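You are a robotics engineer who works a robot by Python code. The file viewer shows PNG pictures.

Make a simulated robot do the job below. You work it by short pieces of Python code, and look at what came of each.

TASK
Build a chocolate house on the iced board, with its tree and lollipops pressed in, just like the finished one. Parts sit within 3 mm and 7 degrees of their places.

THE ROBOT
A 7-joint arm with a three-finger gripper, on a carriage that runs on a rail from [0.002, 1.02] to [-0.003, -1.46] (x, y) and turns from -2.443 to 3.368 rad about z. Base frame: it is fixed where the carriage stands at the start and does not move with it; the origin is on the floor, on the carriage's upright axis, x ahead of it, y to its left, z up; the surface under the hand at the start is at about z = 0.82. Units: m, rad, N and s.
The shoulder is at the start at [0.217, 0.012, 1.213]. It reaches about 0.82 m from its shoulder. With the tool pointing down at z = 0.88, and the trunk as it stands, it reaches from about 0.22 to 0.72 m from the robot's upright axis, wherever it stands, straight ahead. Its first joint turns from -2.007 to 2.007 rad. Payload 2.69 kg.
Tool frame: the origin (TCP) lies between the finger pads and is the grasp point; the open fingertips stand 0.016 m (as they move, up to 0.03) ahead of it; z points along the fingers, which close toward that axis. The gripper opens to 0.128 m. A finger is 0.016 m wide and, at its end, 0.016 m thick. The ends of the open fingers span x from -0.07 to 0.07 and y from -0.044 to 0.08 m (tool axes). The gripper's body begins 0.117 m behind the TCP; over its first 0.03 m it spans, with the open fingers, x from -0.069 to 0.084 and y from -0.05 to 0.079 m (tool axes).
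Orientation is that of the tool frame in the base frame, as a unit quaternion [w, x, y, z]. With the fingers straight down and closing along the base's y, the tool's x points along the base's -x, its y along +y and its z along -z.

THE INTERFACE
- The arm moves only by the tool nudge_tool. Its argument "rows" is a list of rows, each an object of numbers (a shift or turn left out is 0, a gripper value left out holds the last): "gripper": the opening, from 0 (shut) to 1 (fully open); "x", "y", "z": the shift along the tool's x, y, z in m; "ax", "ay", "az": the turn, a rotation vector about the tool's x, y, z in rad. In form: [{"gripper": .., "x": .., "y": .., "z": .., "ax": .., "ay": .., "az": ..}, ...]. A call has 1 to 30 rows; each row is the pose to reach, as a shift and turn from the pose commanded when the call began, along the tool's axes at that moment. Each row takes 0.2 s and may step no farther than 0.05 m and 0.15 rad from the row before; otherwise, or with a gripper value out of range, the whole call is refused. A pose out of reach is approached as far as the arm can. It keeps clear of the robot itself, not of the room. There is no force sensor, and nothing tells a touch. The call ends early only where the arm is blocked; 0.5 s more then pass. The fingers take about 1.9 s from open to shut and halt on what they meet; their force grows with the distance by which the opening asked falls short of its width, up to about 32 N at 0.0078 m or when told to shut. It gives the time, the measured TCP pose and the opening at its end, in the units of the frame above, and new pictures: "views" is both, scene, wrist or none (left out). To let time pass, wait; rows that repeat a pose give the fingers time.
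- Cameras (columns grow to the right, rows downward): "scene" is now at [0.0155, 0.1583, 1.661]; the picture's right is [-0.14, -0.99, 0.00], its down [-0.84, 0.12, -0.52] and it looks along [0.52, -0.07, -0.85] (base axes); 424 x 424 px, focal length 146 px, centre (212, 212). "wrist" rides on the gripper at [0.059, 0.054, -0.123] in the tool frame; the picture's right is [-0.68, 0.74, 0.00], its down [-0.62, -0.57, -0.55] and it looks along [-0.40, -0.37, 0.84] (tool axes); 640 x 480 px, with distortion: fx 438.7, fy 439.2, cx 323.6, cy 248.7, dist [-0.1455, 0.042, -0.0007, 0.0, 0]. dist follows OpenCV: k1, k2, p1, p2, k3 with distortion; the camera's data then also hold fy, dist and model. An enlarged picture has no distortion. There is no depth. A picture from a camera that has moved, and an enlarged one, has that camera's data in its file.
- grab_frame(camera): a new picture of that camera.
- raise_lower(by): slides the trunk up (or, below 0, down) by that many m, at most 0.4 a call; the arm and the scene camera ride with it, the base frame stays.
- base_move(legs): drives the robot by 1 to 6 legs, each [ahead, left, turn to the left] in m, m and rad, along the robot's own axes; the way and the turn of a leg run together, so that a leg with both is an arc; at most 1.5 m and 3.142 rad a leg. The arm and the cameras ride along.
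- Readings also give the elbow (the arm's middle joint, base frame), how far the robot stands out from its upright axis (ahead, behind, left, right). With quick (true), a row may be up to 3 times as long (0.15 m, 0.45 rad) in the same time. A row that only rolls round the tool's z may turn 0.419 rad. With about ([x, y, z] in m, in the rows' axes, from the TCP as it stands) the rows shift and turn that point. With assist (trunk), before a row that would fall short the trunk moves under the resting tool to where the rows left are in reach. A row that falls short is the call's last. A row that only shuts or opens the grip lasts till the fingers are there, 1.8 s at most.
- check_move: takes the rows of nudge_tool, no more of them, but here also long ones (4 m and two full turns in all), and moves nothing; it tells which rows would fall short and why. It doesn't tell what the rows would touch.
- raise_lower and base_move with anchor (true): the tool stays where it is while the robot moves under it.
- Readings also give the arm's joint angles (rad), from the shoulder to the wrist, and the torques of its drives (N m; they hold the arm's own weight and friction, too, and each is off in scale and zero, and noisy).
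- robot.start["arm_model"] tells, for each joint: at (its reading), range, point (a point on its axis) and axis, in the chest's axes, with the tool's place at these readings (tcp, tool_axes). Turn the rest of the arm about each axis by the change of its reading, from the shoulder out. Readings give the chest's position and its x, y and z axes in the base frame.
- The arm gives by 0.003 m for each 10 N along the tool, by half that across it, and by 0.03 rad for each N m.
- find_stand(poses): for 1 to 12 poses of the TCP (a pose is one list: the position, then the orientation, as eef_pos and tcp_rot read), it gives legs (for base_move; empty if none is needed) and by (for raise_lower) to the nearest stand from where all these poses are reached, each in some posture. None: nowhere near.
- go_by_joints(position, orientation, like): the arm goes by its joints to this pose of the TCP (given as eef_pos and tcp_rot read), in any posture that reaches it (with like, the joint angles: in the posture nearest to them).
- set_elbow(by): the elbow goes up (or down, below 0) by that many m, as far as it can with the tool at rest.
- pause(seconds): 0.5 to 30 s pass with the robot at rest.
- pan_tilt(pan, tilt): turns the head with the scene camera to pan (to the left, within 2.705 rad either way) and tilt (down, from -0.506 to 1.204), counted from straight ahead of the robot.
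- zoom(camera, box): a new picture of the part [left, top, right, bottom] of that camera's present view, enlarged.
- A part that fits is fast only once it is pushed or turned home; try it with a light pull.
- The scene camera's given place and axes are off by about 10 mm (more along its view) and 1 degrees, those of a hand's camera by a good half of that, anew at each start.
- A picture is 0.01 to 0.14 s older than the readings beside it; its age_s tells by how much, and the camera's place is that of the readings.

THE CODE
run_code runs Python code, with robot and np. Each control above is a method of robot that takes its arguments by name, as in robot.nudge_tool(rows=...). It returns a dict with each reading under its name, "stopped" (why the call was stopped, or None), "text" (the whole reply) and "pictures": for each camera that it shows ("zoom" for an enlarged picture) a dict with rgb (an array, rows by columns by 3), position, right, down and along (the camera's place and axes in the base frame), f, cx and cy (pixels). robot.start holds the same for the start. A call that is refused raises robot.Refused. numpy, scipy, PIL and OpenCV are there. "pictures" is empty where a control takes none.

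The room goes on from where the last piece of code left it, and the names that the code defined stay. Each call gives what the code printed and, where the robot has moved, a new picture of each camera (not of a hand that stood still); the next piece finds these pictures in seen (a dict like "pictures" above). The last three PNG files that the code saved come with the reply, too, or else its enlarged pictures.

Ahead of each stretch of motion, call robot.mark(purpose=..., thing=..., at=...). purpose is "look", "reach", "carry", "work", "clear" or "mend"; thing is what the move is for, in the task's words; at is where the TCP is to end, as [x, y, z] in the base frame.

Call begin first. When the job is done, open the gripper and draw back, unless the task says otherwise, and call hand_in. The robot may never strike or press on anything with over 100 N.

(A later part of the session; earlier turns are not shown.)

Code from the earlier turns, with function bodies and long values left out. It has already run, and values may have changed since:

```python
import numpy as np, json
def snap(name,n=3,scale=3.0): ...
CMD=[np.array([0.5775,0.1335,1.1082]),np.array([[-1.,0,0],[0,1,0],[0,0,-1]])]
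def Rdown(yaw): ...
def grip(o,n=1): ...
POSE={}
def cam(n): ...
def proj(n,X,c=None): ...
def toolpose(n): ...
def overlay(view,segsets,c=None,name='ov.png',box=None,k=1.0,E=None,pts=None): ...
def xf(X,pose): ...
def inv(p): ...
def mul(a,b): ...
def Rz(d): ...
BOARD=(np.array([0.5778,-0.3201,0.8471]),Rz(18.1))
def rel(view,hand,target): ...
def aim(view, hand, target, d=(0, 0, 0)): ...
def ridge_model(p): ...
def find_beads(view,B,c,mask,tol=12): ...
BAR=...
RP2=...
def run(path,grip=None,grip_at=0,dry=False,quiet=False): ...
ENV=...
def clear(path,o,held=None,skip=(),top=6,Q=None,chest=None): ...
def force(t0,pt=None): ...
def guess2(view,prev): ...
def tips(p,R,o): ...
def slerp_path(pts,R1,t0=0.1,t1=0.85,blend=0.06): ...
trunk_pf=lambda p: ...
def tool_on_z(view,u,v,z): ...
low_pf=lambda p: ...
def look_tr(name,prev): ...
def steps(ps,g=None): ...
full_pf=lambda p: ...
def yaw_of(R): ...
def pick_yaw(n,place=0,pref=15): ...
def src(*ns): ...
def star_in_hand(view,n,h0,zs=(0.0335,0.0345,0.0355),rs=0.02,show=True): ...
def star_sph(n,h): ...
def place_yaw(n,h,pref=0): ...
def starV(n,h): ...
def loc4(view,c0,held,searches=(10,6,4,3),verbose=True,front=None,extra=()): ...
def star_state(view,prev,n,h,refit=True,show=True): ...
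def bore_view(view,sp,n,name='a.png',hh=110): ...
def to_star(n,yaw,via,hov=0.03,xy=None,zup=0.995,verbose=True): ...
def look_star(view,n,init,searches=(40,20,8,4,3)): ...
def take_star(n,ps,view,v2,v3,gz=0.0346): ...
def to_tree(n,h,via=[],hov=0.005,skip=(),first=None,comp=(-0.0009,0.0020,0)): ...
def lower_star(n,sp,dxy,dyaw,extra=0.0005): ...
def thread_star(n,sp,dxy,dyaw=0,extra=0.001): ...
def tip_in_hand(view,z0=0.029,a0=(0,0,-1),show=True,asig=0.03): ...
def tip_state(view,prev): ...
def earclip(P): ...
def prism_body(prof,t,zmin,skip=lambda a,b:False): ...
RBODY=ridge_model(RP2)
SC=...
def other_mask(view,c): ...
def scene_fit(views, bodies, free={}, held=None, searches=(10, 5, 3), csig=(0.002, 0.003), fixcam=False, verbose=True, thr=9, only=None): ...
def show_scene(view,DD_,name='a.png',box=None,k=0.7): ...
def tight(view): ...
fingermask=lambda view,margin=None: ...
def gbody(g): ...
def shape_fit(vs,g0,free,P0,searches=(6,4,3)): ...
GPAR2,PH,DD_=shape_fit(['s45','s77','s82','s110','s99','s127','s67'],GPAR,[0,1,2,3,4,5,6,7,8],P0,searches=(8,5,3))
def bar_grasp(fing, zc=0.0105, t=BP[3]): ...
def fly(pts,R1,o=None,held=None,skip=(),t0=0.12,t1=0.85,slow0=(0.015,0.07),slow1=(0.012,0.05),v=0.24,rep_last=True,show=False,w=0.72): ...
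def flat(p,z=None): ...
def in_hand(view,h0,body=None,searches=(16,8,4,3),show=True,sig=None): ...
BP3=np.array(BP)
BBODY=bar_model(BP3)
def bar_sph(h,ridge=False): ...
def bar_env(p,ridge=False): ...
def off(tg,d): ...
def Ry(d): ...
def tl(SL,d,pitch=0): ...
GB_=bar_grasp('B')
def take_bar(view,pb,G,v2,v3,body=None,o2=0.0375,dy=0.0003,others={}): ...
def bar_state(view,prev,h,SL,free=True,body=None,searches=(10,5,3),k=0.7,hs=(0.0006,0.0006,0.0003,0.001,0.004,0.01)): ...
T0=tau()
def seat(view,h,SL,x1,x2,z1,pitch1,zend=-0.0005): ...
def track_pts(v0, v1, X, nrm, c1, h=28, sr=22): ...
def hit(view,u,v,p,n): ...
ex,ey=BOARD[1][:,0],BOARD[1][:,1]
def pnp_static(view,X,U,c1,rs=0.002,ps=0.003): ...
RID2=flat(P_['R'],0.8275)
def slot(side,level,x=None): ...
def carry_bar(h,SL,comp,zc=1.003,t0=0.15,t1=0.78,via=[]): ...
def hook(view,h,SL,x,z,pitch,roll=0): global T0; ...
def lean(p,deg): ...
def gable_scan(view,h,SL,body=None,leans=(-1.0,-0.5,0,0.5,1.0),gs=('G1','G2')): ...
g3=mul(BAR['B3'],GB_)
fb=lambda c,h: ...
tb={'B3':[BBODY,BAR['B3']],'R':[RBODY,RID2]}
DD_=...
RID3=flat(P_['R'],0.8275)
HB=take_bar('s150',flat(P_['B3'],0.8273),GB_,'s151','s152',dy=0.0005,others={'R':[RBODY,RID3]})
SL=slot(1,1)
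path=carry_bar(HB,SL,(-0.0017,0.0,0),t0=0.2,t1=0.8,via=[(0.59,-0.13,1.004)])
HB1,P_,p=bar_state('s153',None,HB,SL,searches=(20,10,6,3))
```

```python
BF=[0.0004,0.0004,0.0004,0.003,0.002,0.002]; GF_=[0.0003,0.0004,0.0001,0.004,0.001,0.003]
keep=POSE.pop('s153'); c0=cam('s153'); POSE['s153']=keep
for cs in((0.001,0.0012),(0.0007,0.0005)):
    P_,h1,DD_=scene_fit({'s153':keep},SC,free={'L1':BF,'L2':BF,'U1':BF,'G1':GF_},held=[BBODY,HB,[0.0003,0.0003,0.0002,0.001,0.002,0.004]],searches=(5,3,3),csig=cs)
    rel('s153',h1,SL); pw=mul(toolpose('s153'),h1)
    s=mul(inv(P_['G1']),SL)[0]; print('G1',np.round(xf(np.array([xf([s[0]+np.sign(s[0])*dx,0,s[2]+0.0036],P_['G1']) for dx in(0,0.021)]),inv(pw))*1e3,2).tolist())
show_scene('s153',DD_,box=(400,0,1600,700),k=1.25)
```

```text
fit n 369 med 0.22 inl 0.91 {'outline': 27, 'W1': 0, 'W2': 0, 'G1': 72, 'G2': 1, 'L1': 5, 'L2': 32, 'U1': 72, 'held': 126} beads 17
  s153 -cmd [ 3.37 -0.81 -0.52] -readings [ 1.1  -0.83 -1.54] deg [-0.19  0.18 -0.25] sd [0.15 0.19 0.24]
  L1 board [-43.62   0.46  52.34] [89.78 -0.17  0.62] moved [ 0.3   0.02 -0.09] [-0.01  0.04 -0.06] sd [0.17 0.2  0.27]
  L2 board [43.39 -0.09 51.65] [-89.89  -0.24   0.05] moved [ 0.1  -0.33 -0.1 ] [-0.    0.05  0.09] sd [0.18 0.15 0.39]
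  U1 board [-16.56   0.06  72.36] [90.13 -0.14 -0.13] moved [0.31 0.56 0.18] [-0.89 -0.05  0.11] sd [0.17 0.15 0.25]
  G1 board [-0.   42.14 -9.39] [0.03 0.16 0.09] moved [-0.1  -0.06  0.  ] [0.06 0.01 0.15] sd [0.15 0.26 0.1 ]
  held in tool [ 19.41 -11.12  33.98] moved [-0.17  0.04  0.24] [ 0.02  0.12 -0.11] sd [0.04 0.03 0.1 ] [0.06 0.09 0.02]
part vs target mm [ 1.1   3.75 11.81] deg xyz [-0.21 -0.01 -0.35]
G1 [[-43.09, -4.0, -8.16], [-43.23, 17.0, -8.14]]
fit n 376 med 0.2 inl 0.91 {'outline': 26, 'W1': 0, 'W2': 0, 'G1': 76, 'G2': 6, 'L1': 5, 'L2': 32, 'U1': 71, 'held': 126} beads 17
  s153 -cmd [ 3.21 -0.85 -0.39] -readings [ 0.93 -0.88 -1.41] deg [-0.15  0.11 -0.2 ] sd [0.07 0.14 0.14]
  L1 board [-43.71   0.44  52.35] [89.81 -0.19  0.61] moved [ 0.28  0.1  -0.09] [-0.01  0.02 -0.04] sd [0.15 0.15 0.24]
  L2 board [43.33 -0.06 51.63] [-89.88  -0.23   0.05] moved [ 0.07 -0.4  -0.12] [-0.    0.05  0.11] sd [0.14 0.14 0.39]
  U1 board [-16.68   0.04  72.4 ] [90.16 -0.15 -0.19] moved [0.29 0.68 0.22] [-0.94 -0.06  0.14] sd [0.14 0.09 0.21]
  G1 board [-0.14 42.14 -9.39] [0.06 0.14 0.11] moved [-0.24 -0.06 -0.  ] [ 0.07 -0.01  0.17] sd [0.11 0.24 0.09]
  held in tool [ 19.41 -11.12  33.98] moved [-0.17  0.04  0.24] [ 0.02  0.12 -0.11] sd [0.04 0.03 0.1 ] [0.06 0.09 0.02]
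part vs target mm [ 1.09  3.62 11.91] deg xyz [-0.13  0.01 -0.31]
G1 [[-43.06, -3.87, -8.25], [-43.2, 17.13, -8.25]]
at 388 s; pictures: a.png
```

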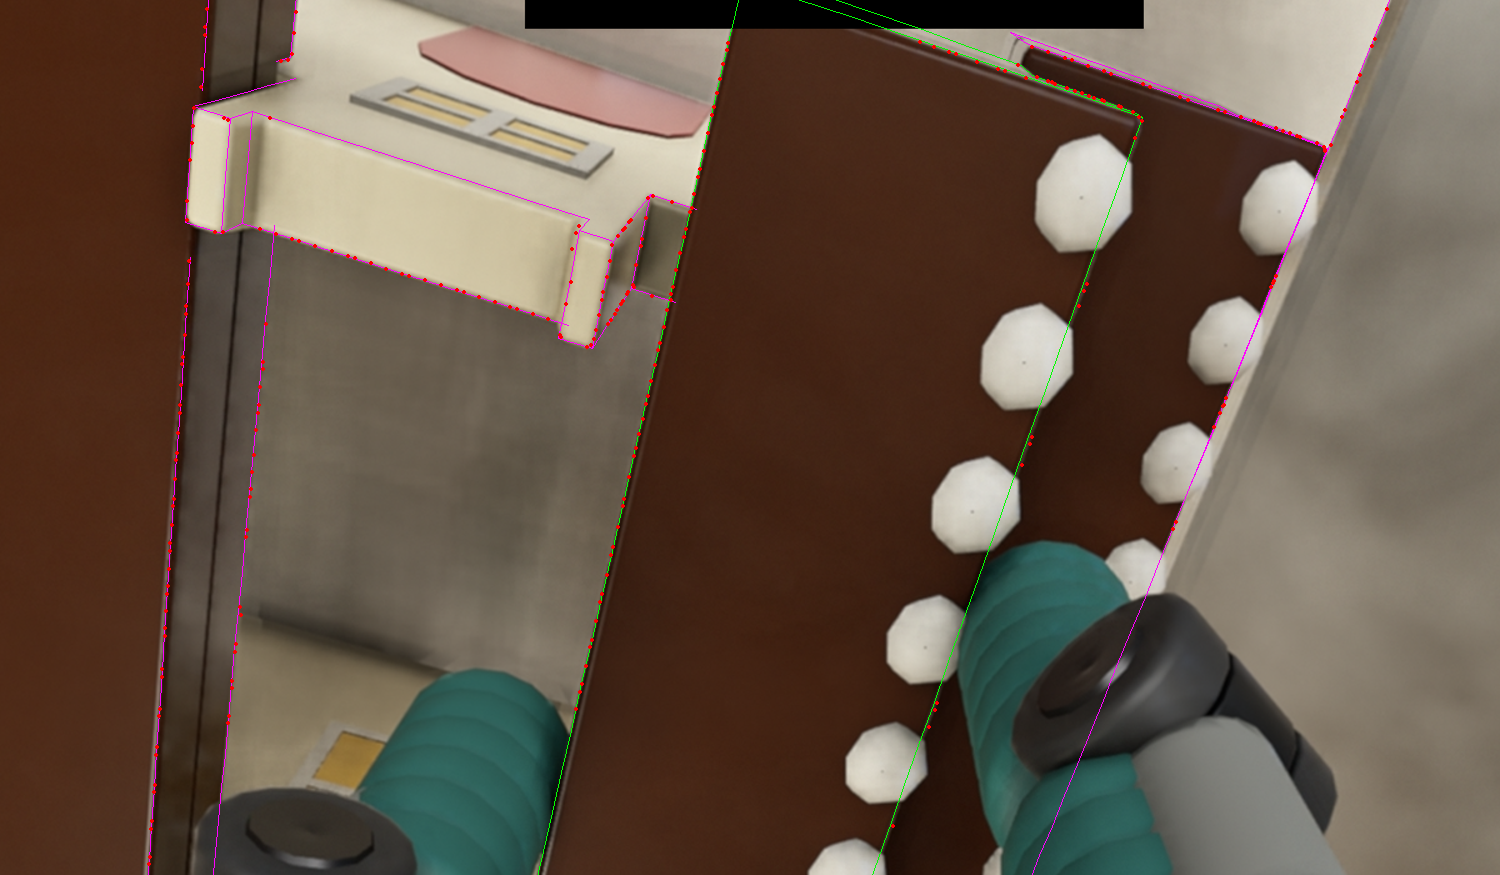

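```python
for k_ in('L1','L2','U1','G1'): SC[k_][1]=P_[k_]
HB1=h1
hook('s153',HB1,off(SL,(0,0.0002,0)),0.0001,0.0031,-1.5); snap('s154')
def state2(view,prev,h,SL,only,body=None,box=None,k=0.7,gs=('G1',)):
    P_,h1,DD_=scene_fit({view:guess2(view,prev)},SC,held=[body or BBODY,h,[0.0003,0.0003,0.0002,0.002,0.004,0.004]],searches=(14,8,4,3),csig=(0.0015,0.0008),only=only); show_scene(view,DD_,k=k,box=box)
    rel(view,h1,SL); G_=gable_scan(view,h1,SL,body=body,gs=gs); return h1
HB2=state2('s154','s153',HB1,SL,('outline','L1','L2','U1','held'))
```

```text
run t 389.3 eef [ 0.6138 -0.3061  0.9579] eef-cmd mm [2.  0.7 1.3] rot deg [ 0.37  0.45 -0.13] open 0.0434 stopped None
   q [0.752, -0.52, 0.75, 1.241, -0.401, 1.347, -0.393] tau [-0.22, 0.69, -14.11, -6.13, -0.09, 0.07, -0.07] base [0.0011, -0.0914, 0.006] chest [-0.0003, -0.0916, 1.1137]
[-0.7  0.5  1.2]
fit n 287 med 0.29 inl 0.83 {'outline': 20, 'L1': 5, 'L2': 48, 'U1': 72, 'held': 106} beads 18
  s154 -cmd [ 2.49 -0.89  0.03] -readings [ 1.23 -1.17 -0.82] deg [ 0.35  0.48 -0.1 ] sd [0.03 0.03 0.05]
  held in tool [ 19.36 -11.11  33.82] moved [0.01 0.05 0.16] [ 0.08  0.22 -0.  ] sd [0.05 0.04 0.13] [0.11 0.11 0.02]
part vs target mm [-0.39 -0.57  3.75] deg xyz [-0.13 -0.69  0.11]
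G1 score 65 top y 41.78 in the bar [[-41.44, 0.68, 0.49], [-41.39, 21.68, 0.47]]
at 389 s; pictures: scene, wrist, a.png
```

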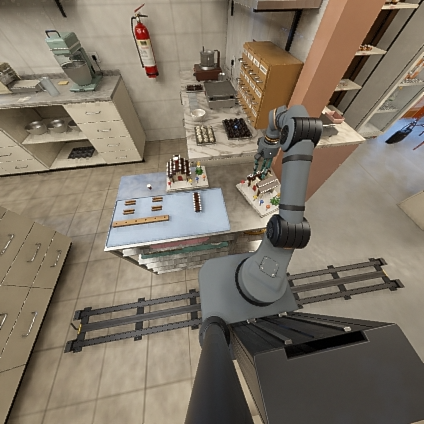

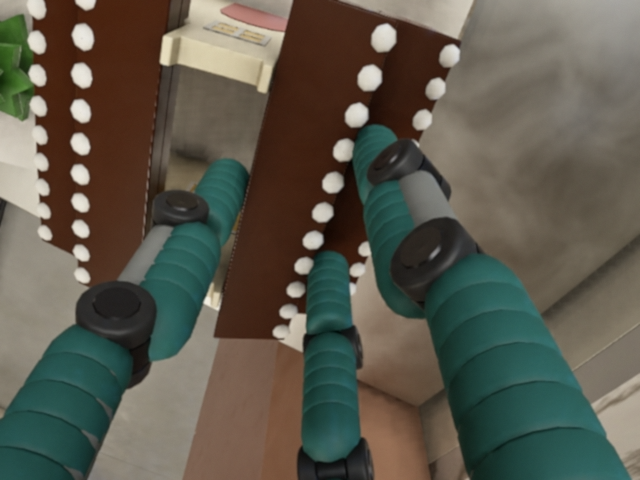

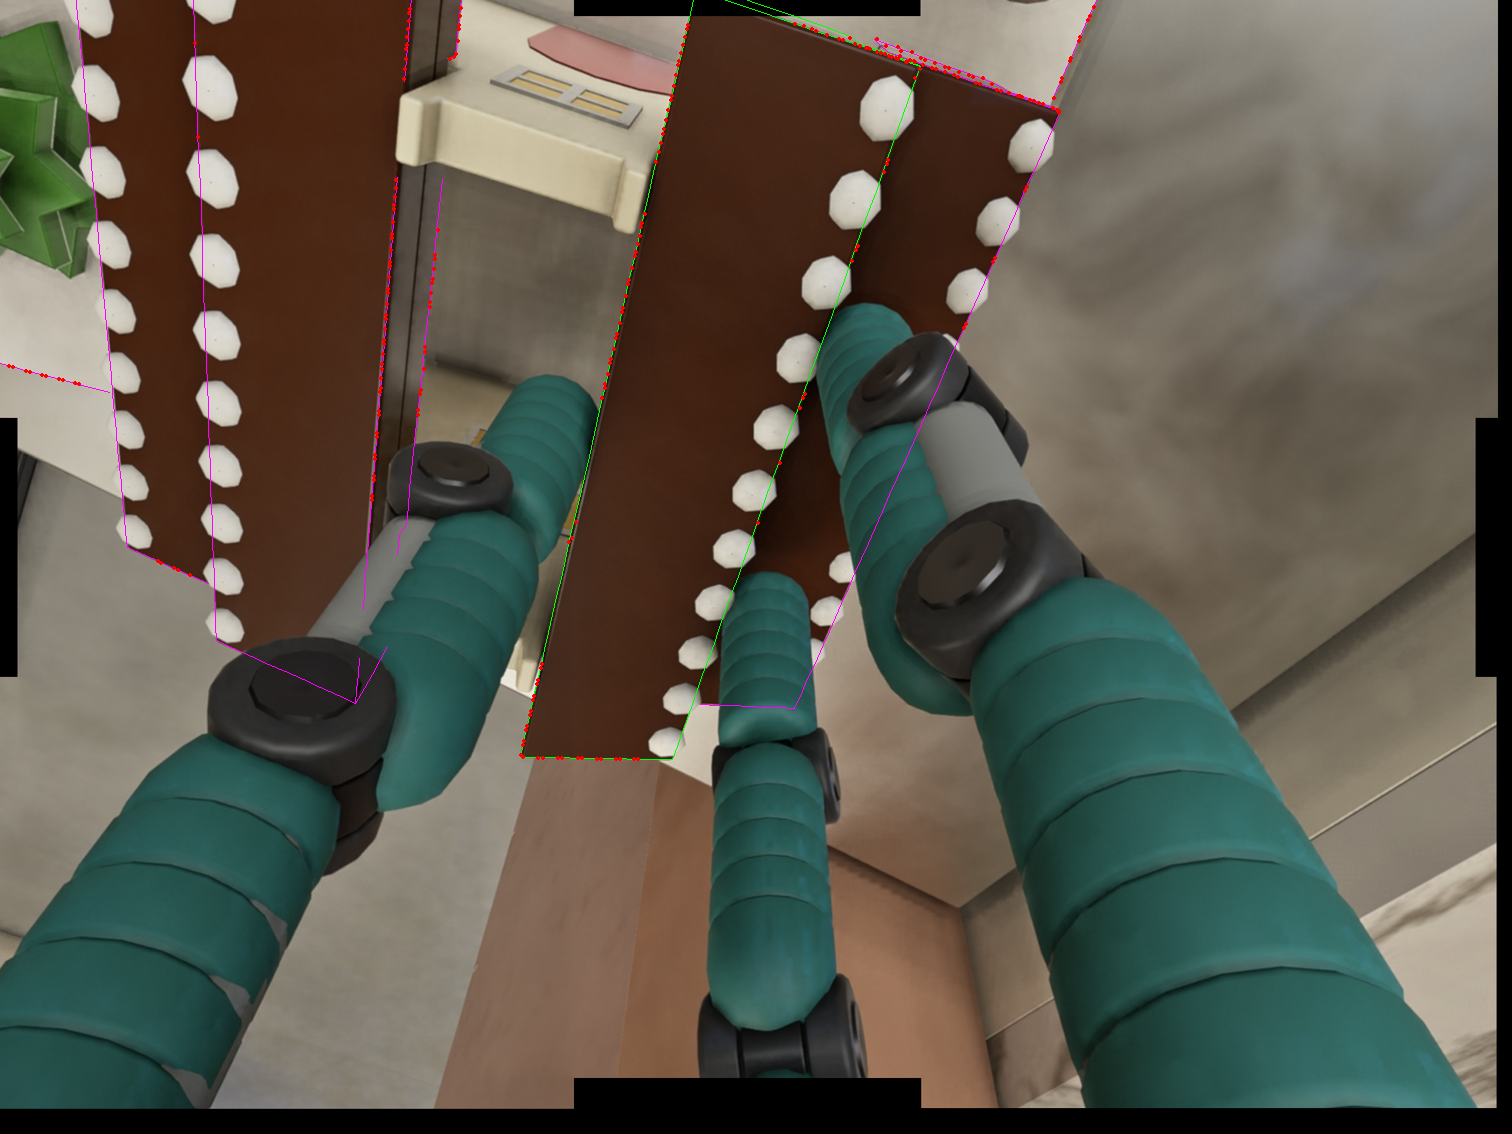

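```python
S2=off(SL,(0,-0.0002,0))
cs=[aim('s154',HB2,tl(S2,(x,0,z),pt)) for x,z,pt in((0.0005,0.0043,-0.7),(0.0006,0.0032,-0.7),(0.0005,0.0015,-0.4),(0.0004,0.0,0))]
run(cs+[cs[-1]]); print(force(T0)); snap('s155')
HB3=state2('s155','s154',HB1,SL,('outline','L1','L2','U1','held'))
```

```text
run t 390.4 eef [ 0.6133 -0.3072  0.9548] eef-cmd mm [0.8 0.7 1.9] rot deg [ 0.12  0.19 -0.02] open 0.0434 stopped None
   q [0.754, -0.517, 0.757, 1.239, -0.393, 1.34, -0.398] tau [0.24, -0.03, -14.43, -5.2, -0.06, -0.12, 0.03] base [0.0011, -0.0914, 0.006] chest [-0.0003, -0.0916, 1.1138]
[-0.1 -0.1  1.1]
fit n 296 med 0.3 inl 0.88 {'outline': 19, 'L1': 5, 'L2': 51, 'U1': 78, 'held': 109} beads 17
  s155 -cmd [ 2.42 -0.58  0.56] -readings [ 1.37 -1.22 -0.67] deg [ 0.07  0.37 -0.  ] sd [0.03 0.03 0.04]
  held in tool [ 19.38 -11.08  33.77] moved [-0.03  0.04  0.21] [ 0.07  0.25 -0.01] sd [0.05 0.04 0.13] [0.11 0.11 0.02]
part vs target mm [ 0.26 -0.15  0.57] deg xyz [ 0.01 -0.27  0.09]
G1 score 75 top y 41.76 in the bar [[-42.05, 0.25, 3.35], [-42.01, 21.25, 3.29]]
at 390 s; pictures: scene, wrist, a.png
```

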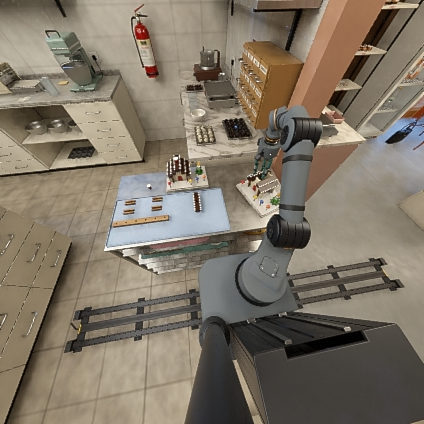

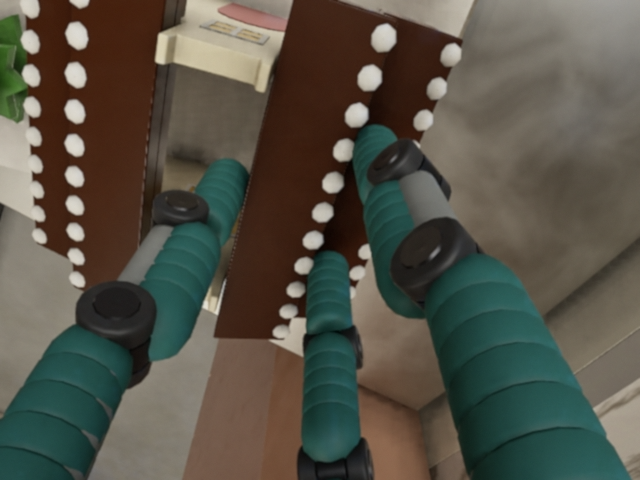

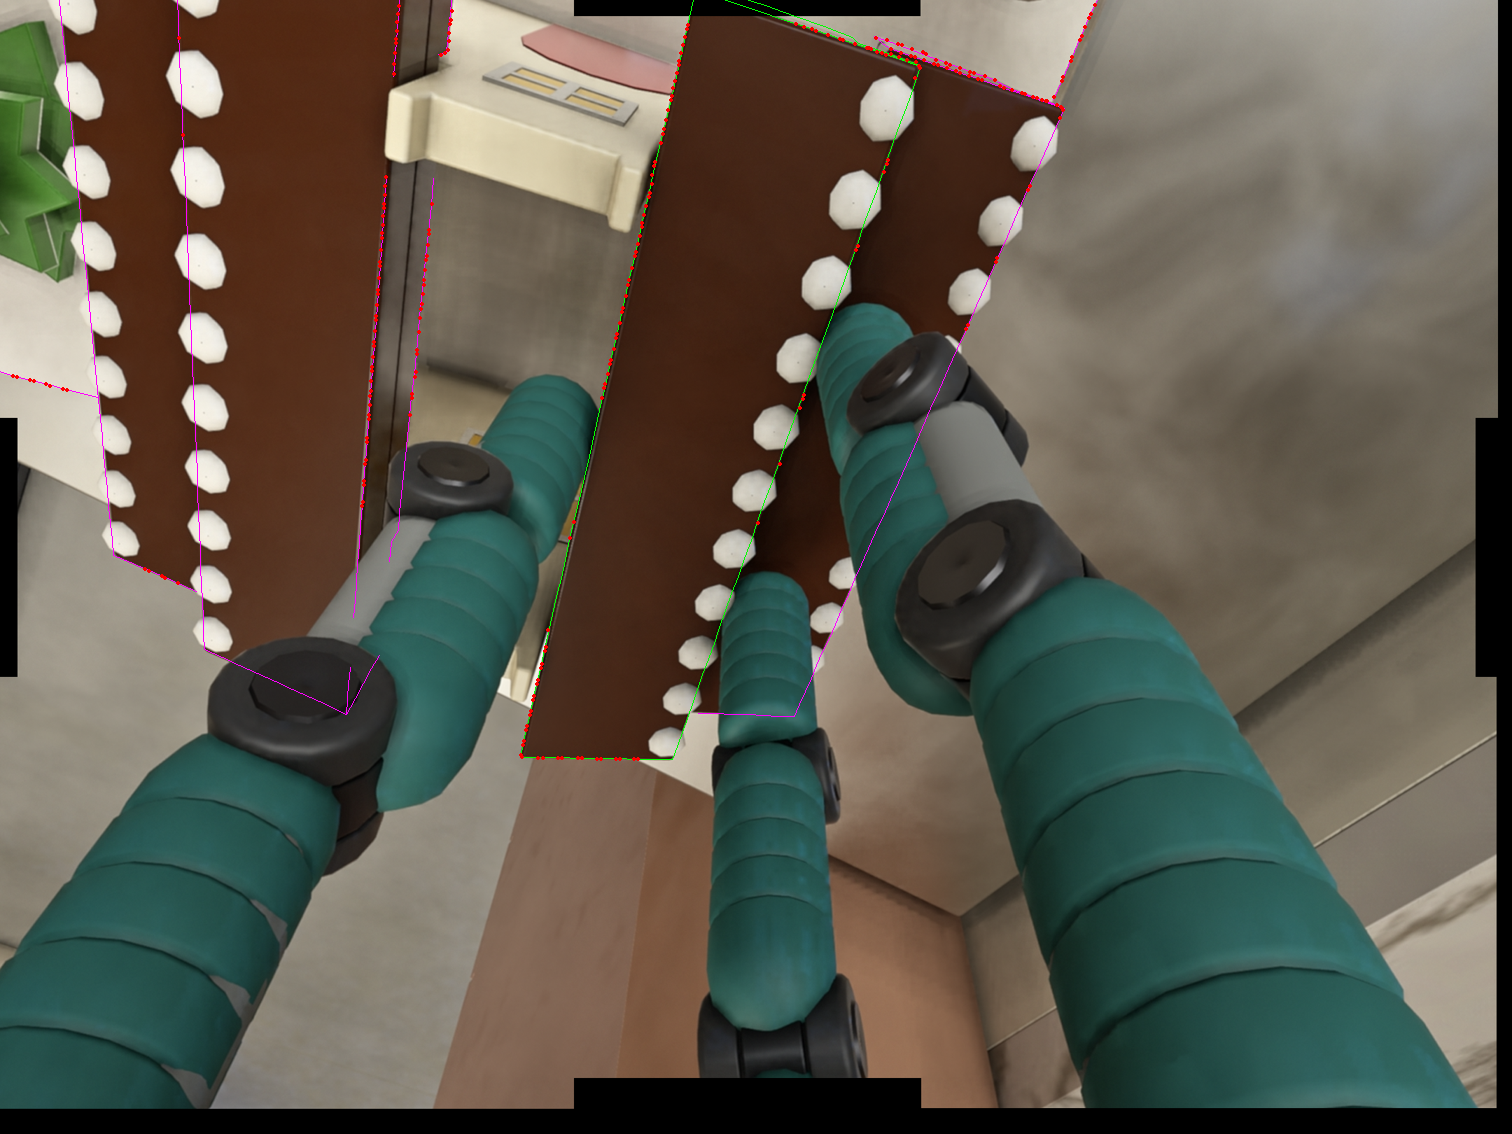

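```python
robot.mark(purpose='clear',thing='second upper roof bar',at=[float(CMD[0][0]),float(CMD[0][1]),1.01])
pw=mul(toolpose('s155'),HB3); grip(0.055); snap('s156')
SC['U2']=[BBODY,pw]
P_,_,DD_=scene_fit({'s156':guess2('s156','s155')},SC,free={'U2':[0.001,0.001,0.001,0.003,0.01,0.01]},searches=(12,6,3),only=('outline','L1','L2','U1','U2'),csig=(0.0015,0.0008)); show_scene('s156',DD_,k=0.6)
SC['U2'][1]=P_['U2']; ENV['U2']=bar_env(P_['U2'])
tR=2*RP2[3]; RR_=(tR+0.016)/1.5; GR=(np.array([0,-(RR_-0.008-tR/2),0.015+0.0226]),Rdown(0)); print(2*(RR_-0.008),np.round(tips(GR[0],GR[1],2*(RR_-0.008))*1e3,1).tolist())
RID4=flat((np.array([0.5366,0.0812,0.8275]),Rz(-0.37))); gr=mul(RID4,GR); ph=np.r_[gr[0][:2],0.894]+[-0.0005,-0.0005,0]
path=fly([(*np.r_[CMD[0][:2],1.012],0.03),(*np.r_[ph[:2],0.965],0.06),ph],gr[1],o=0.067,show=True,rep_last=False,t0=0.18); clear([gr],0.067)
```

```text
grip t 391.2 eef [ 0.6135 -0.3075  0.953 ] eef-cmd mm [1.  0.4 0.1] rot deg [ 0.12  0.19 -0.02] open 0.0548 stopped None
   q [0.756, -0.518, 0.757, 1.243, -0.391, 1.335, -0.394] tau [0.47, 0.23, -14.51, -5.27, 0.0, -0.06, -0.02] base [0.0011, -0.0914, 0.006] chest [-0.0004, -0.0916, 1.1137]
fit n 298 med 0.26 inl 0.9 {'outline': 19, 'L1': 4, 'L2': 53, 'U1': 66, 'U2': 114} beads 21
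  s156 -cmd [ 2.2  -0.46 -0.43] -readings [ 1.26 -0.87 -0.71] deg [ 0.04  0.37 -0.02] sd [0.03 0.03 0.04]
  U2 board [16.29  0.2  72.7 ] [-90.04   0.68   0.12] moved [-0.46 -0.26 -0.27] [ 0.11  0.94 -0.12] sd [0.05 0.06 0.15]
0.05590479325362706 [[-0.0, 27.0, 15.0], [-31.1, -27.0, 15.0], [31.1, -27.0, 15.0]]
15 rows; every row is in reach | my ik err 0.0 end q [ 0.43 -1.03  0.7   1.63 -0.25  0.94  0.36] min|q6| 0.94 margin 0.82 max step [0.06 0.08 0.06 0.09 0.04 0.1  0.09]
  clear: hand-U1 3 (row 0, z23), hand-U2 3 (row 0, z18), hand-L2 9 (row 0, z23), hand-g1_1 10 (row 0, z23), hand-g-1_1 11 (row 0, z23), hand-R 15 (row 14, z23), hand-g1_0 22 (row 0, z23), hand-g-1_0 24 (row 0, z23)
[[612, -308, 961], [612, -308, 977], [611, -299, 1005], [605, -269, 1007], [598, -237, 1003], [590, -196, 998], [581, -150, 992], [571, -103, 987], [562, -56, 981], [552, -10, 975], [543, 37, 968], [536, 70, 942], [536, 72, 914], [536, 72, 901], [536, 72, 894]]
  clear: hand-R 1 (row 0, z23), hand-tray 7 (row 0, z23), hand-table 12 (row 0, z23), hand-rimx 52 (row 0, z23), hand-f_board 63 (row 0, z-13), hand-f_blue 84 (row 0, z-34)
at 391 s; pictures: scene, wrist, a.png
```

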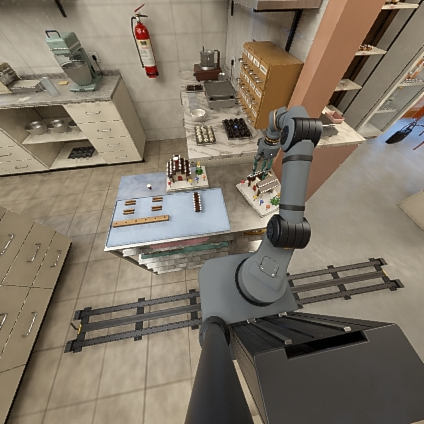

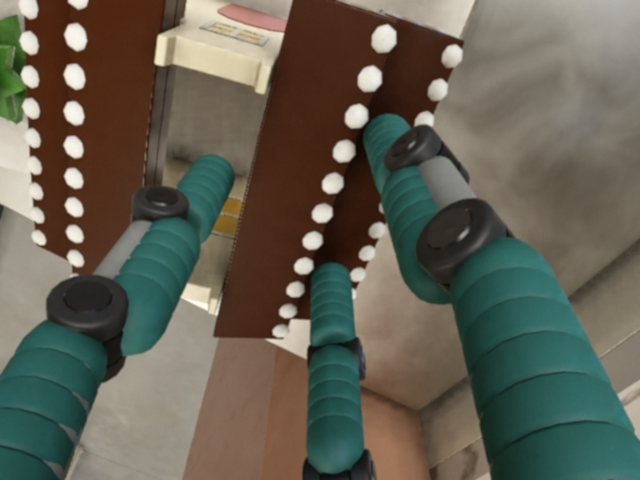

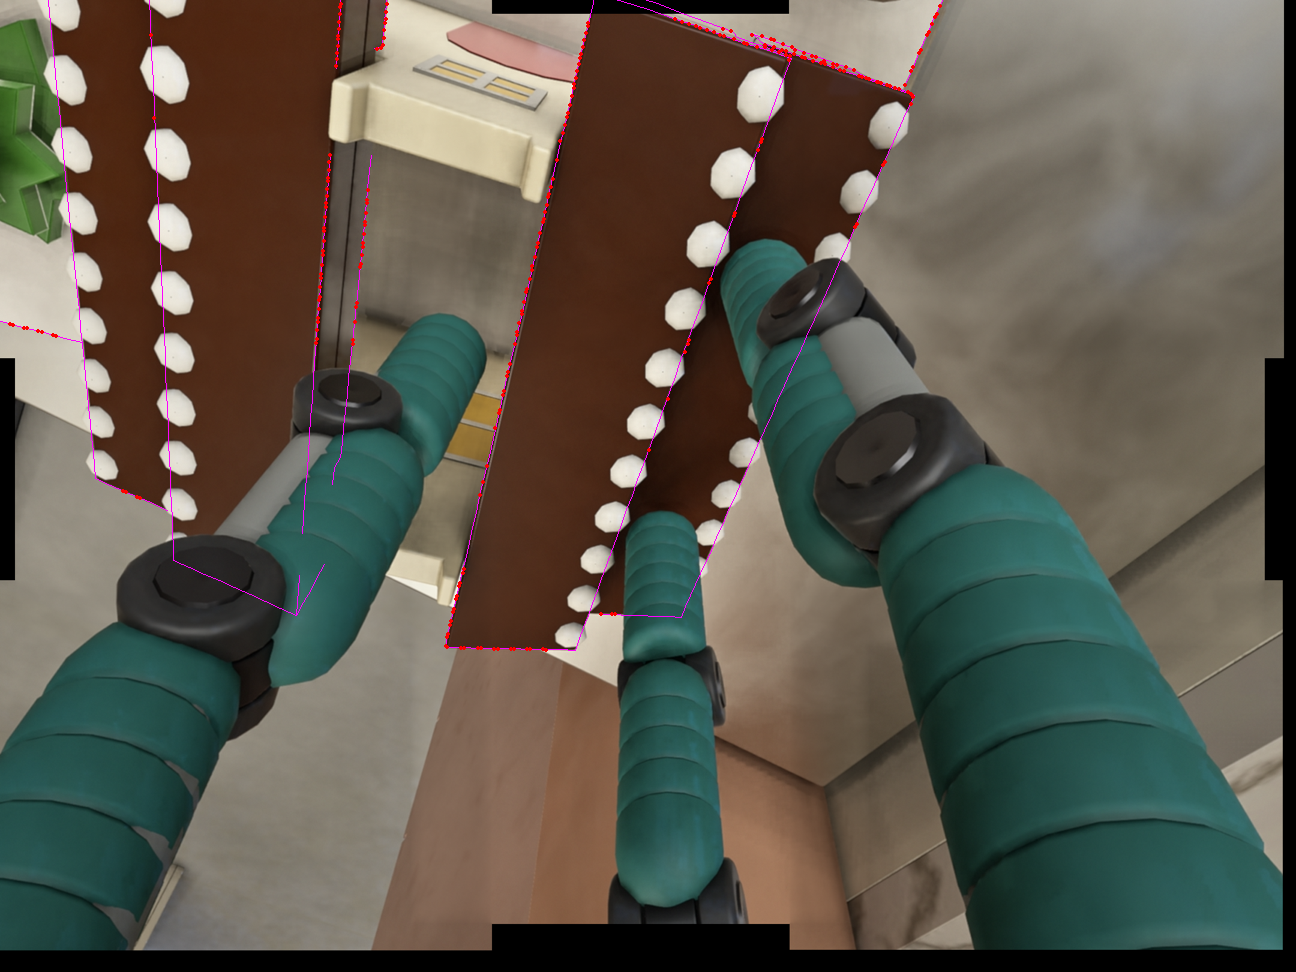

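```python
robot.mark(purpose='reach',thing='ridge bar',at=[float(x) for x in gr[0]])
run(path,grip=0.068,grip_at=5); snap('s157')
P_,_,DD_=scene_fit({'s157':cam('s157')},{'R':[RBODY,RID4]},free={'R':[0.004,0.004,0.0005,0.0003,0.002,0.05]},fixcam=True,searches=(18,9,4,3)); POSE.pop('s157')
print(np.round(P_['R'][0]*1e3,2),round(yaw_of(P_['R'][1]),2)); show_scene('s157',DD_,k=0.6)
```

```text
run t 394.6 eef [0.5368 0.0728 0.894 ] eef-cmd mm [0.8 1.1 0. ] rot deg [0.23 0.23 0.14] open 0.0678 stopped None
   q [0.463, -1.065, 0.714, 1.604, -0.251, 0.965, 0.351] tau [0.69, 0.11, -13.45, -4.43, 0.07, -0.08, -0.06] base [0.0011, -0.0914, 0.006] chest [-0.0004, -0.0928, 1.1121]
fit n 114 med 0.34 inl 0.98 {'R': 82} beads 16
  R board [ 84.78 395.12 -19.2 ] [-18.34   0.09  -0.  ] moved [0.16 0.11 0.07] [-0.    0.09 -0.01] sd [0.03 0.03 0.08]
[536.76  81.31 827.57] -0.38
at 395 s; pictures: scene, wrist, a.png
```

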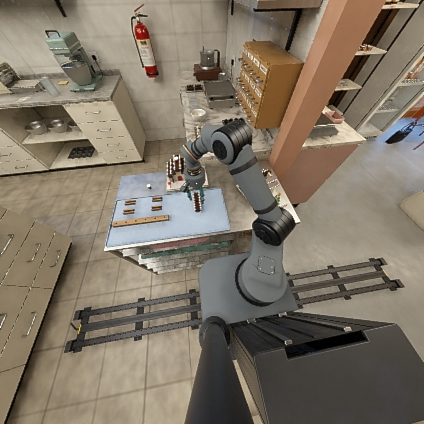

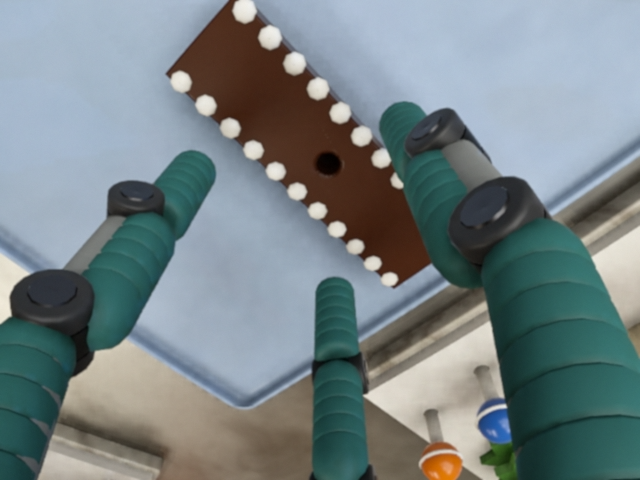

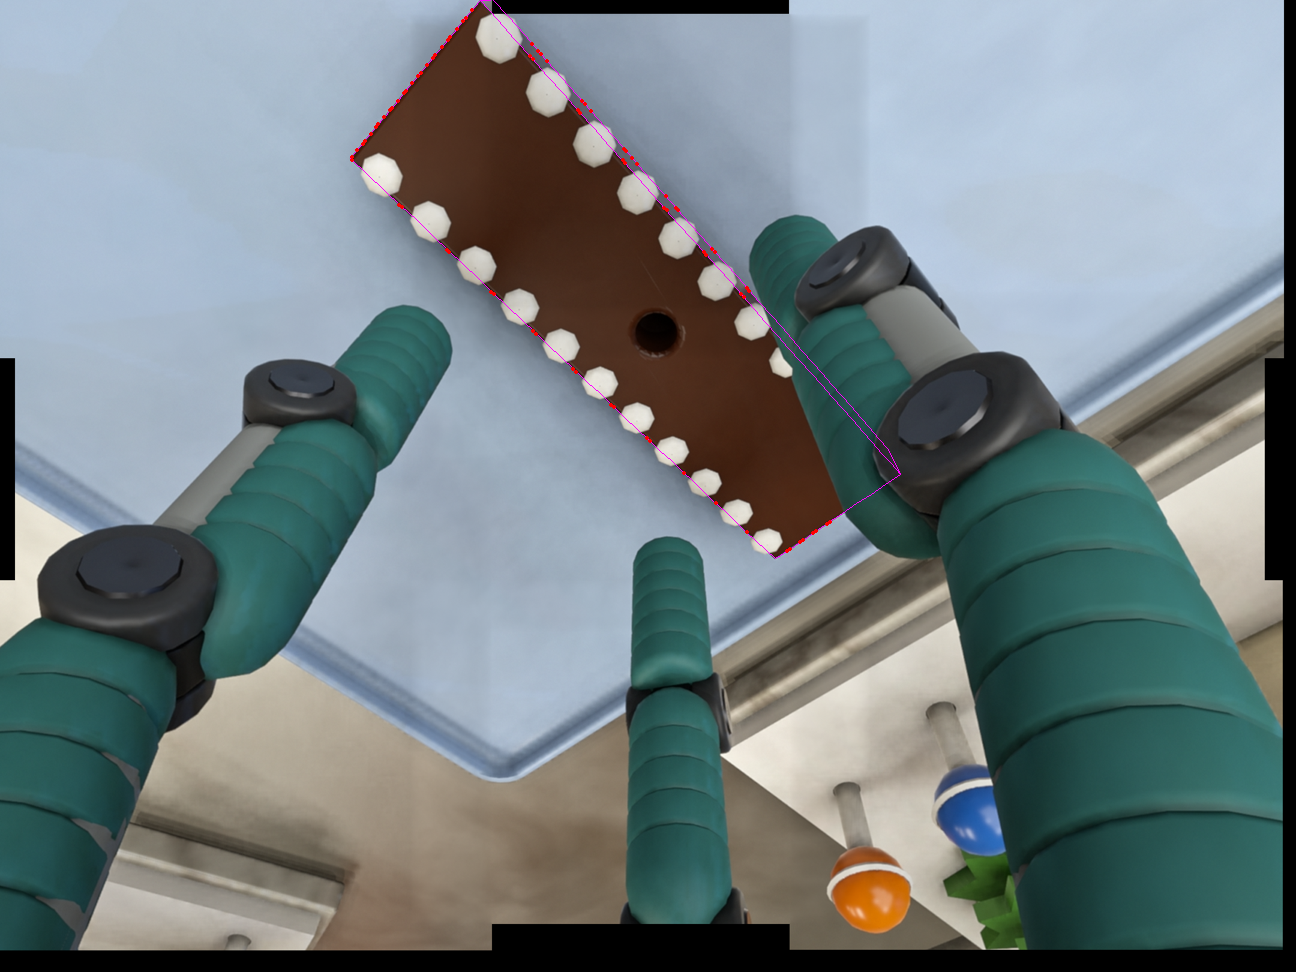

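```python
RP3=np.array(RP2); RP3[6:9]=BP3[6:9]; RBODY=ridge_model(RP3)
HR=take_bar('s157',flat(P_['R'],0.8275),GR,'s158','s159',body=RBODY,o2=0.0487,dy=-0.0003)
ENV.pop('R',None)
SR=mul(BOARD,(np.array([0,0,0.0925]),Rz(-90)))
hv=mul(off(SR,(0,0,0.0135)),inv(HR)); comp=np.array([-0.002,0.0002,0])
path=fly([(*np.r_[CMD[0][:2],0.98],0.06),(0.55,-0.15,1.02),(*np.r_[hv[0][:2]+comp[:2],1.02],0.022),hv[0]+comp],hv[1],held=bar_sph(HR,True),t0=0.15,t1=0.8,slow0=(0.012,0.05),slow1=(0.012,0.035),show=True,v=0.22)
```

```text
run t 396.3 eef [0.5363 0.0707 0.8657] eef-cmd mm [ 0.6 -0.8  0.8] rot deg [0.17 0.14 0.29] open 0.0678 stopped None
   q [0.478, -1.086, 0.771, 1.625, -0.23, 0.864, 0.391] tau [0.78, -0.09, -13.73, -4.24, 0.03, 0.02, -0.01] base [0.0011, -0.0914, 0.006] chest [-0.0005, -0.0928, 1.1121]
[ 0.6  0.2 -1. ]
tool in bar [-0.4  -9.21 38.51] wanted [ 0.   -8.99 37.6 ] deg [ 0.01 -0.24  0.16]
grip t 397.3 eef [0.5361 0.0709 0.8658] eef-cmd mm [ 0.4 -0.6  0.9] rot deg [0.17 0.14 0.29] open 0.0555 stopped None
   q [0.478, -1.086, 0.771, 1.625, -0.23, 0.864, 0.391] tau [0.54, 0.25, -13.37, -4.43, -0.01, -0.01, -0.05] base [0.0011, -0.0914, 0.006] chest [-0.0006, -0.0928, 1.1121]
[-0.7  0.   1. ]
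fit n 117 med 0.5 inl 0.91 {'held': 93} beads 12
  held in tool [-0.34  8.91 38.74] moved [-0.06 -0.08 -0.23] [-0.05  0.23  0.03] sd [0.02 0.05 0.1 ] [0.06 0.11 0.04]
tool in bar [-0.5  -8.94 38.73] [ 0.05 -0.23 -0.03]
19 rows; every row is in reach | my ik err 0.0 end q [ 0.83 -0.55  0.59  1.39 -0.39  1.37  0.6 ] min|q6| 0.89 margin 0.71 max step [0.05 0.07 0.08 0.08 0.04 0.13 0.11]
  clear: held-g1_2 5 (row 17, z33), held-g-1_2 5 (row 17, z33), held-tray 5 (row 0, z33), held-table 10 (row 0, z33), held-U1 13 (row 17, z33), hand-tray 13 (row 0, z23), held-U2 14 (row 17, z33), hand-g1_2 18 (row 17, z23)
[[536, 72, 872], [536, 72, 884], [536, 72, 910], [536, 68, 947], [537, 44, 979], [540, 7, 992], [542, -27, 998], [544, -59, 1004], [546, -91, 1009], [548, -123, 1014], [551, -158, 1018], [555, -197, 1020], [559, -240, 1020], [563, -283, 1020], [567, -315, 1018], [567, -323, 1004], [567, -323, 997], [567, -323, 992], [567, -323, 992]]
at 397 s; pictures: scene, wrist, a.png
```

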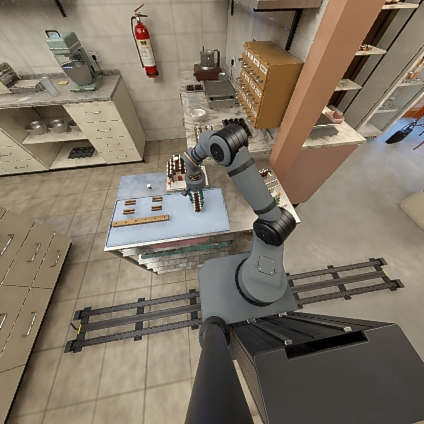

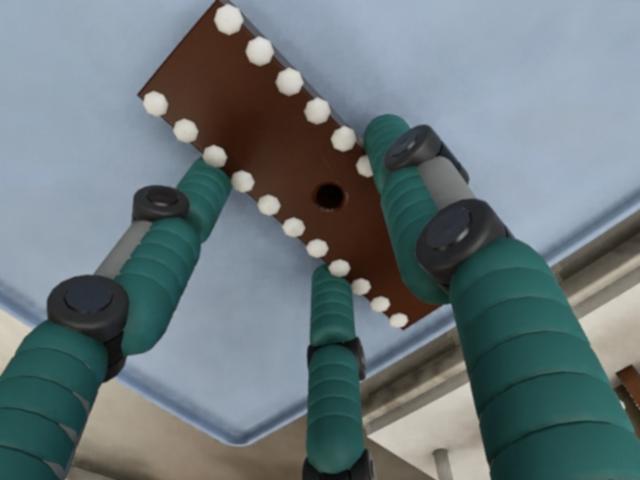

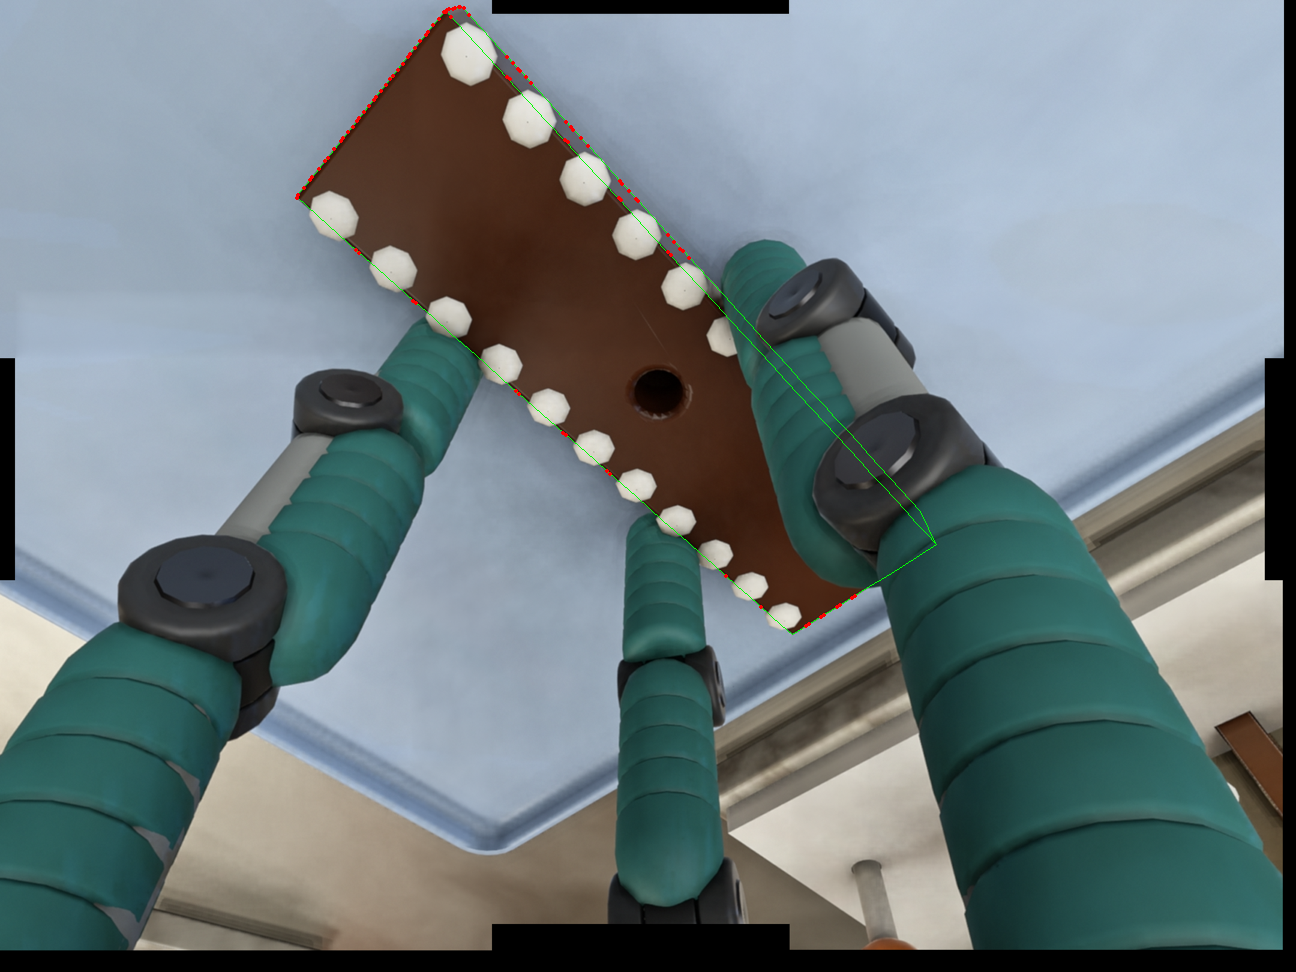

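```python
robot.mark(purpose='carry',thing='ridge bar',at=[float(x) for x in mul(SR,inv(HR))[0]])
run(path); snap('s160')
hs=[0.0003,0.0003,0.0002,0.002,0.004,0.004]
scene_fit({'s160':cam('s160')},SC,held=[RBODY,HR,[1e-5]*6],searches=(22,12),csig=(0.003,0.001),only=('outline','L1','L2','U1','U2'),verbose=False)
P_,HR1,DD_=scene_fit({'s160':cam('s160')},SC,free={'L1':BF,'L2':BF,'U1':BF,'U2':[0.0004,0.0004,0.0004,0.003,0.008,0.002]},held=[RBODY,HR,hs],searches=(7,4,3),csig=(0.002,0.0008)); show_scene('s160',DD_,k=0.7)
rel('s160',HR1,SR)
```

```text
run t 401.2 eef [ 0.5684 -0.3233  0.9921] eef-cmd mm [ 1.1 -0.5  0.6] rot deg [-0.05  0.17  0.37] open 0.0555 stopped None
   q [0.815, -0.529, 0.59, 1.388, -0.394, 1.374, 0.583] tau [0.85, -0.23, -13.69, -5.63, 0.11, -0.08, -0.01] base [0.0011, -0.0914, 0.006] chest [-0.0002, -0.0921, 1.1126]
fit n 344 med 0.21 inl 0.99 {'outline': 153, 'W1': 0, 'W2': 0, 'G1': 0, 'G2': 0, 'L1': 9, 'L2': 14, 'U1': 11, 'U2': 45, 'held': 88} beads 12
  s160 -cmd [ 2.04 -1.41  1.26] -readings [ 0.9  -1.03  0.7 ] deg [-0.16  0.18  0.36] sd [0.12 0.12 0.09]
  L1 board [-43.91   0.56  52.48] [89.81 -0.2   0.62] moved [0.12 0.2  0.13] [ 0. -0.  0.] sd [0.1  0.22 0.35]
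  L2 board [43.03 -0.17 51.65] [-89.9   -0.24   0.07] moved [ 0.1  -0.3   0.02] [ 0.02 -0.   -0.02] sd [0.22 0.1  0.35]
  U1 board [-17.38   0.09  72.53] [90.11 -0.13 -0.2 ] moved [0.05 0.7  0.13] [-0.01  0.03 -0.05] sd [0.13 0.16 0.27]
  U2 board [16.07  0.65 73.71] [-90.02   0.61   0.29] moved [-0.46 -0.21  1.  ] [ 0.17 -0.07  0.01] sd [0.16 0.1  0.27]
  held in tool [-0.32  8.91 38.63] moved [-0.02  0.    0.12] [-0.12  0.03 -0.03] sd [0.02 0.05 0.08] [0.1  0.09 0.04]
part vs target mm [ 1.15 -0.48 14.84] deg xyz [-0.33 -0.07  0.33]
at 401 s; pictures: scene, wrist, a.png
```

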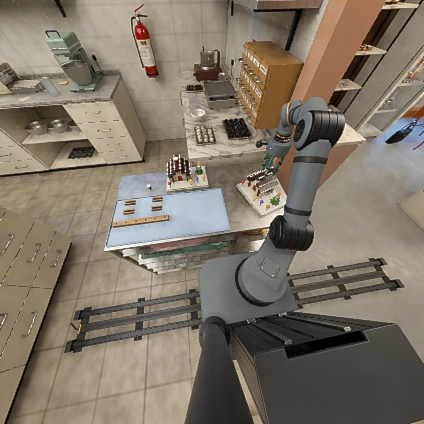

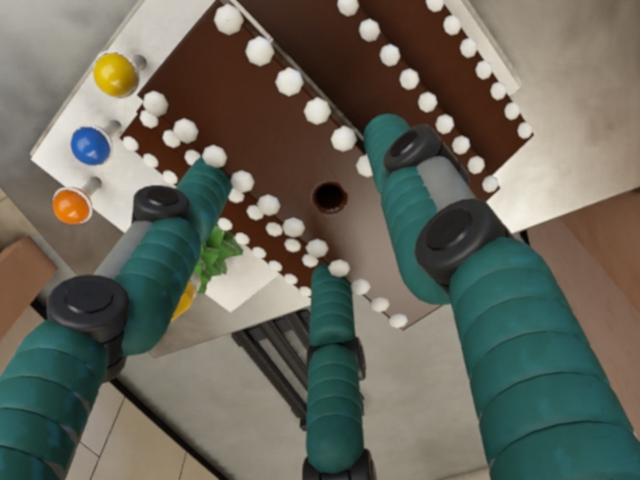

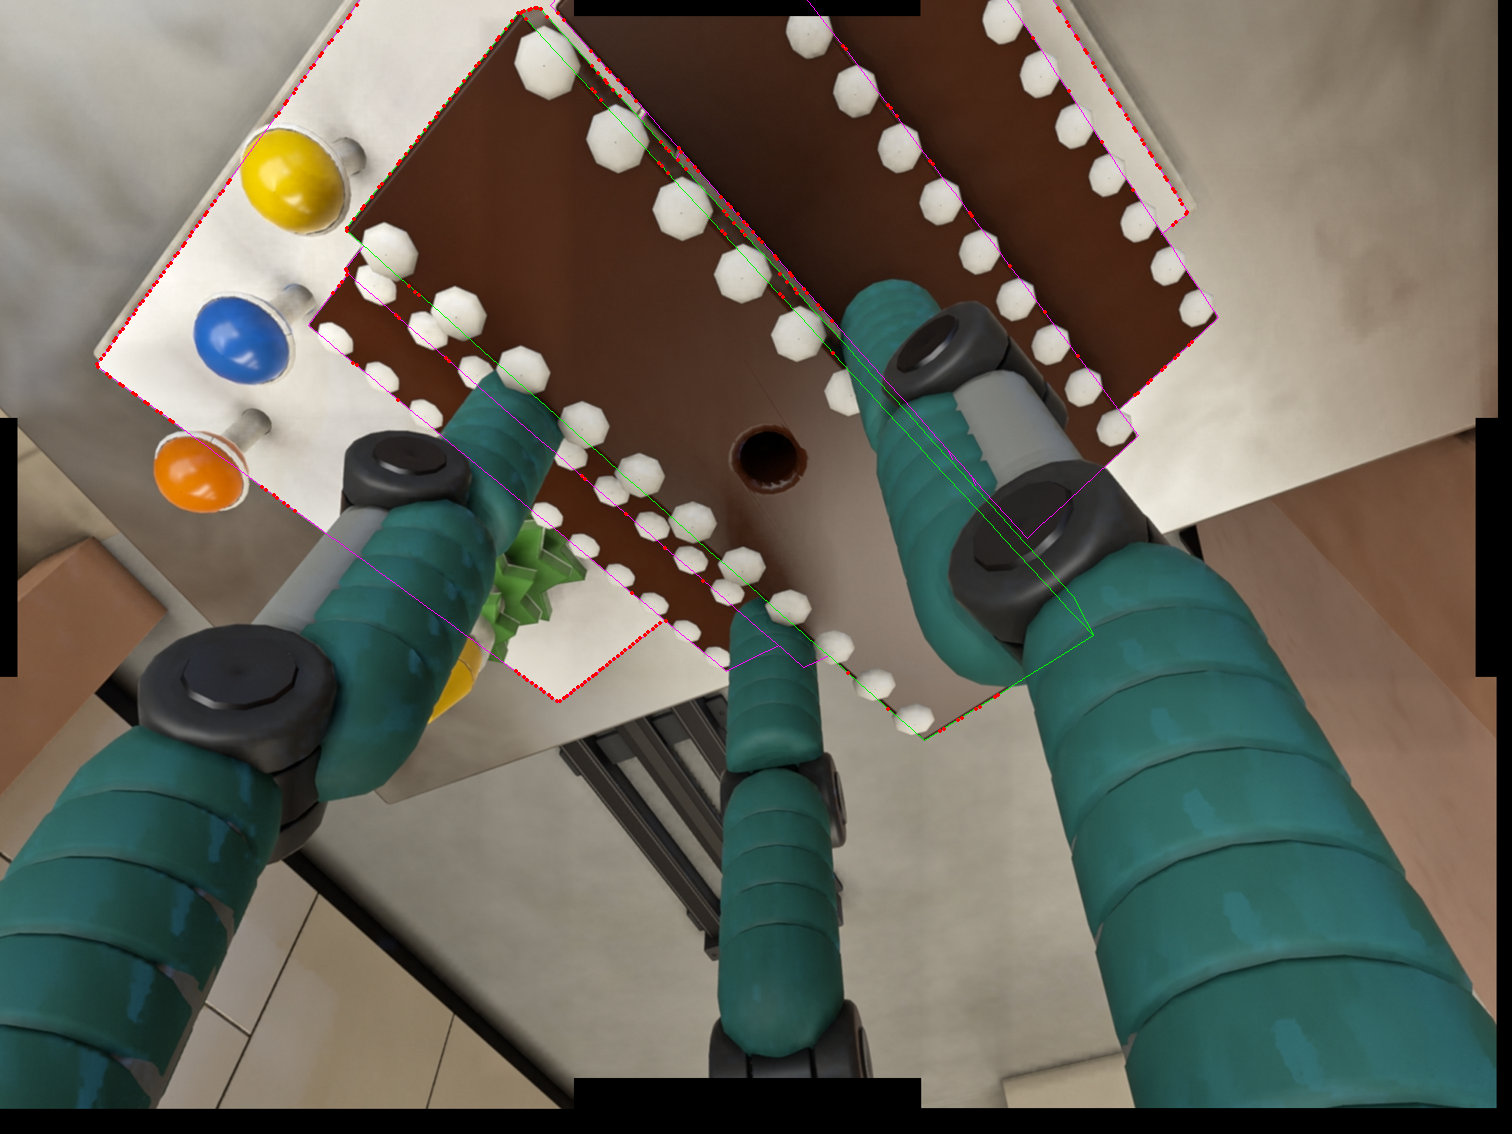

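```python
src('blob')
for k_ in('U2','L2','U1','L1'):
    Bw=xf(BBODY[2],P_[k_]); uv=proj('s160',Bw); Bd=find_beads('s160',Bw,cam('s160'),tight('s160'),tol=25)
    print(k_,[(int(i),np.round(np.array([u,v])-uv[int(i)],1).tolist()) for i,u,v in Bd])
segs=[]
for k_ in('U2','L2'):
    for b in xf(BBODY[2],P_[k_]): segs+=[(b-ex*0.001,b+ex*0.001),(b-ey*0.001,b+ey*0.001)]
overlay('s160',[np.array(segs)],name='a.png',box=(1050,0,1800,700),k=1.6)
```

```text
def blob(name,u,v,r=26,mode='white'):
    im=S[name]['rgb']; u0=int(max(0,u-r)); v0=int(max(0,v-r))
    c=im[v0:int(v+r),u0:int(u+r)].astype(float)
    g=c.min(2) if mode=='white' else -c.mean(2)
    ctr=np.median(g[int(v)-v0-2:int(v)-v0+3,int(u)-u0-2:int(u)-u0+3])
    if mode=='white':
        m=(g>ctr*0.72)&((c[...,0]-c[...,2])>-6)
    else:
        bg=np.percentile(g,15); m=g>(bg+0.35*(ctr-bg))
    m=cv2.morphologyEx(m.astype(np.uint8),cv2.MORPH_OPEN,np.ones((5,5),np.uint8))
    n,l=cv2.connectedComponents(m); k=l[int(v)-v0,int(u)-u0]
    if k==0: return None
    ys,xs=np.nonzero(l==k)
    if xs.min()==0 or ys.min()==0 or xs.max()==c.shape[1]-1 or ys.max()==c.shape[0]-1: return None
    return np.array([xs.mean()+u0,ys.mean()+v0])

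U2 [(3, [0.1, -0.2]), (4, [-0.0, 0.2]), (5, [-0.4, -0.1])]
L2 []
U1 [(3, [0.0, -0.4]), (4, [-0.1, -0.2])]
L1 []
at 401 s; pictures: a.png
```

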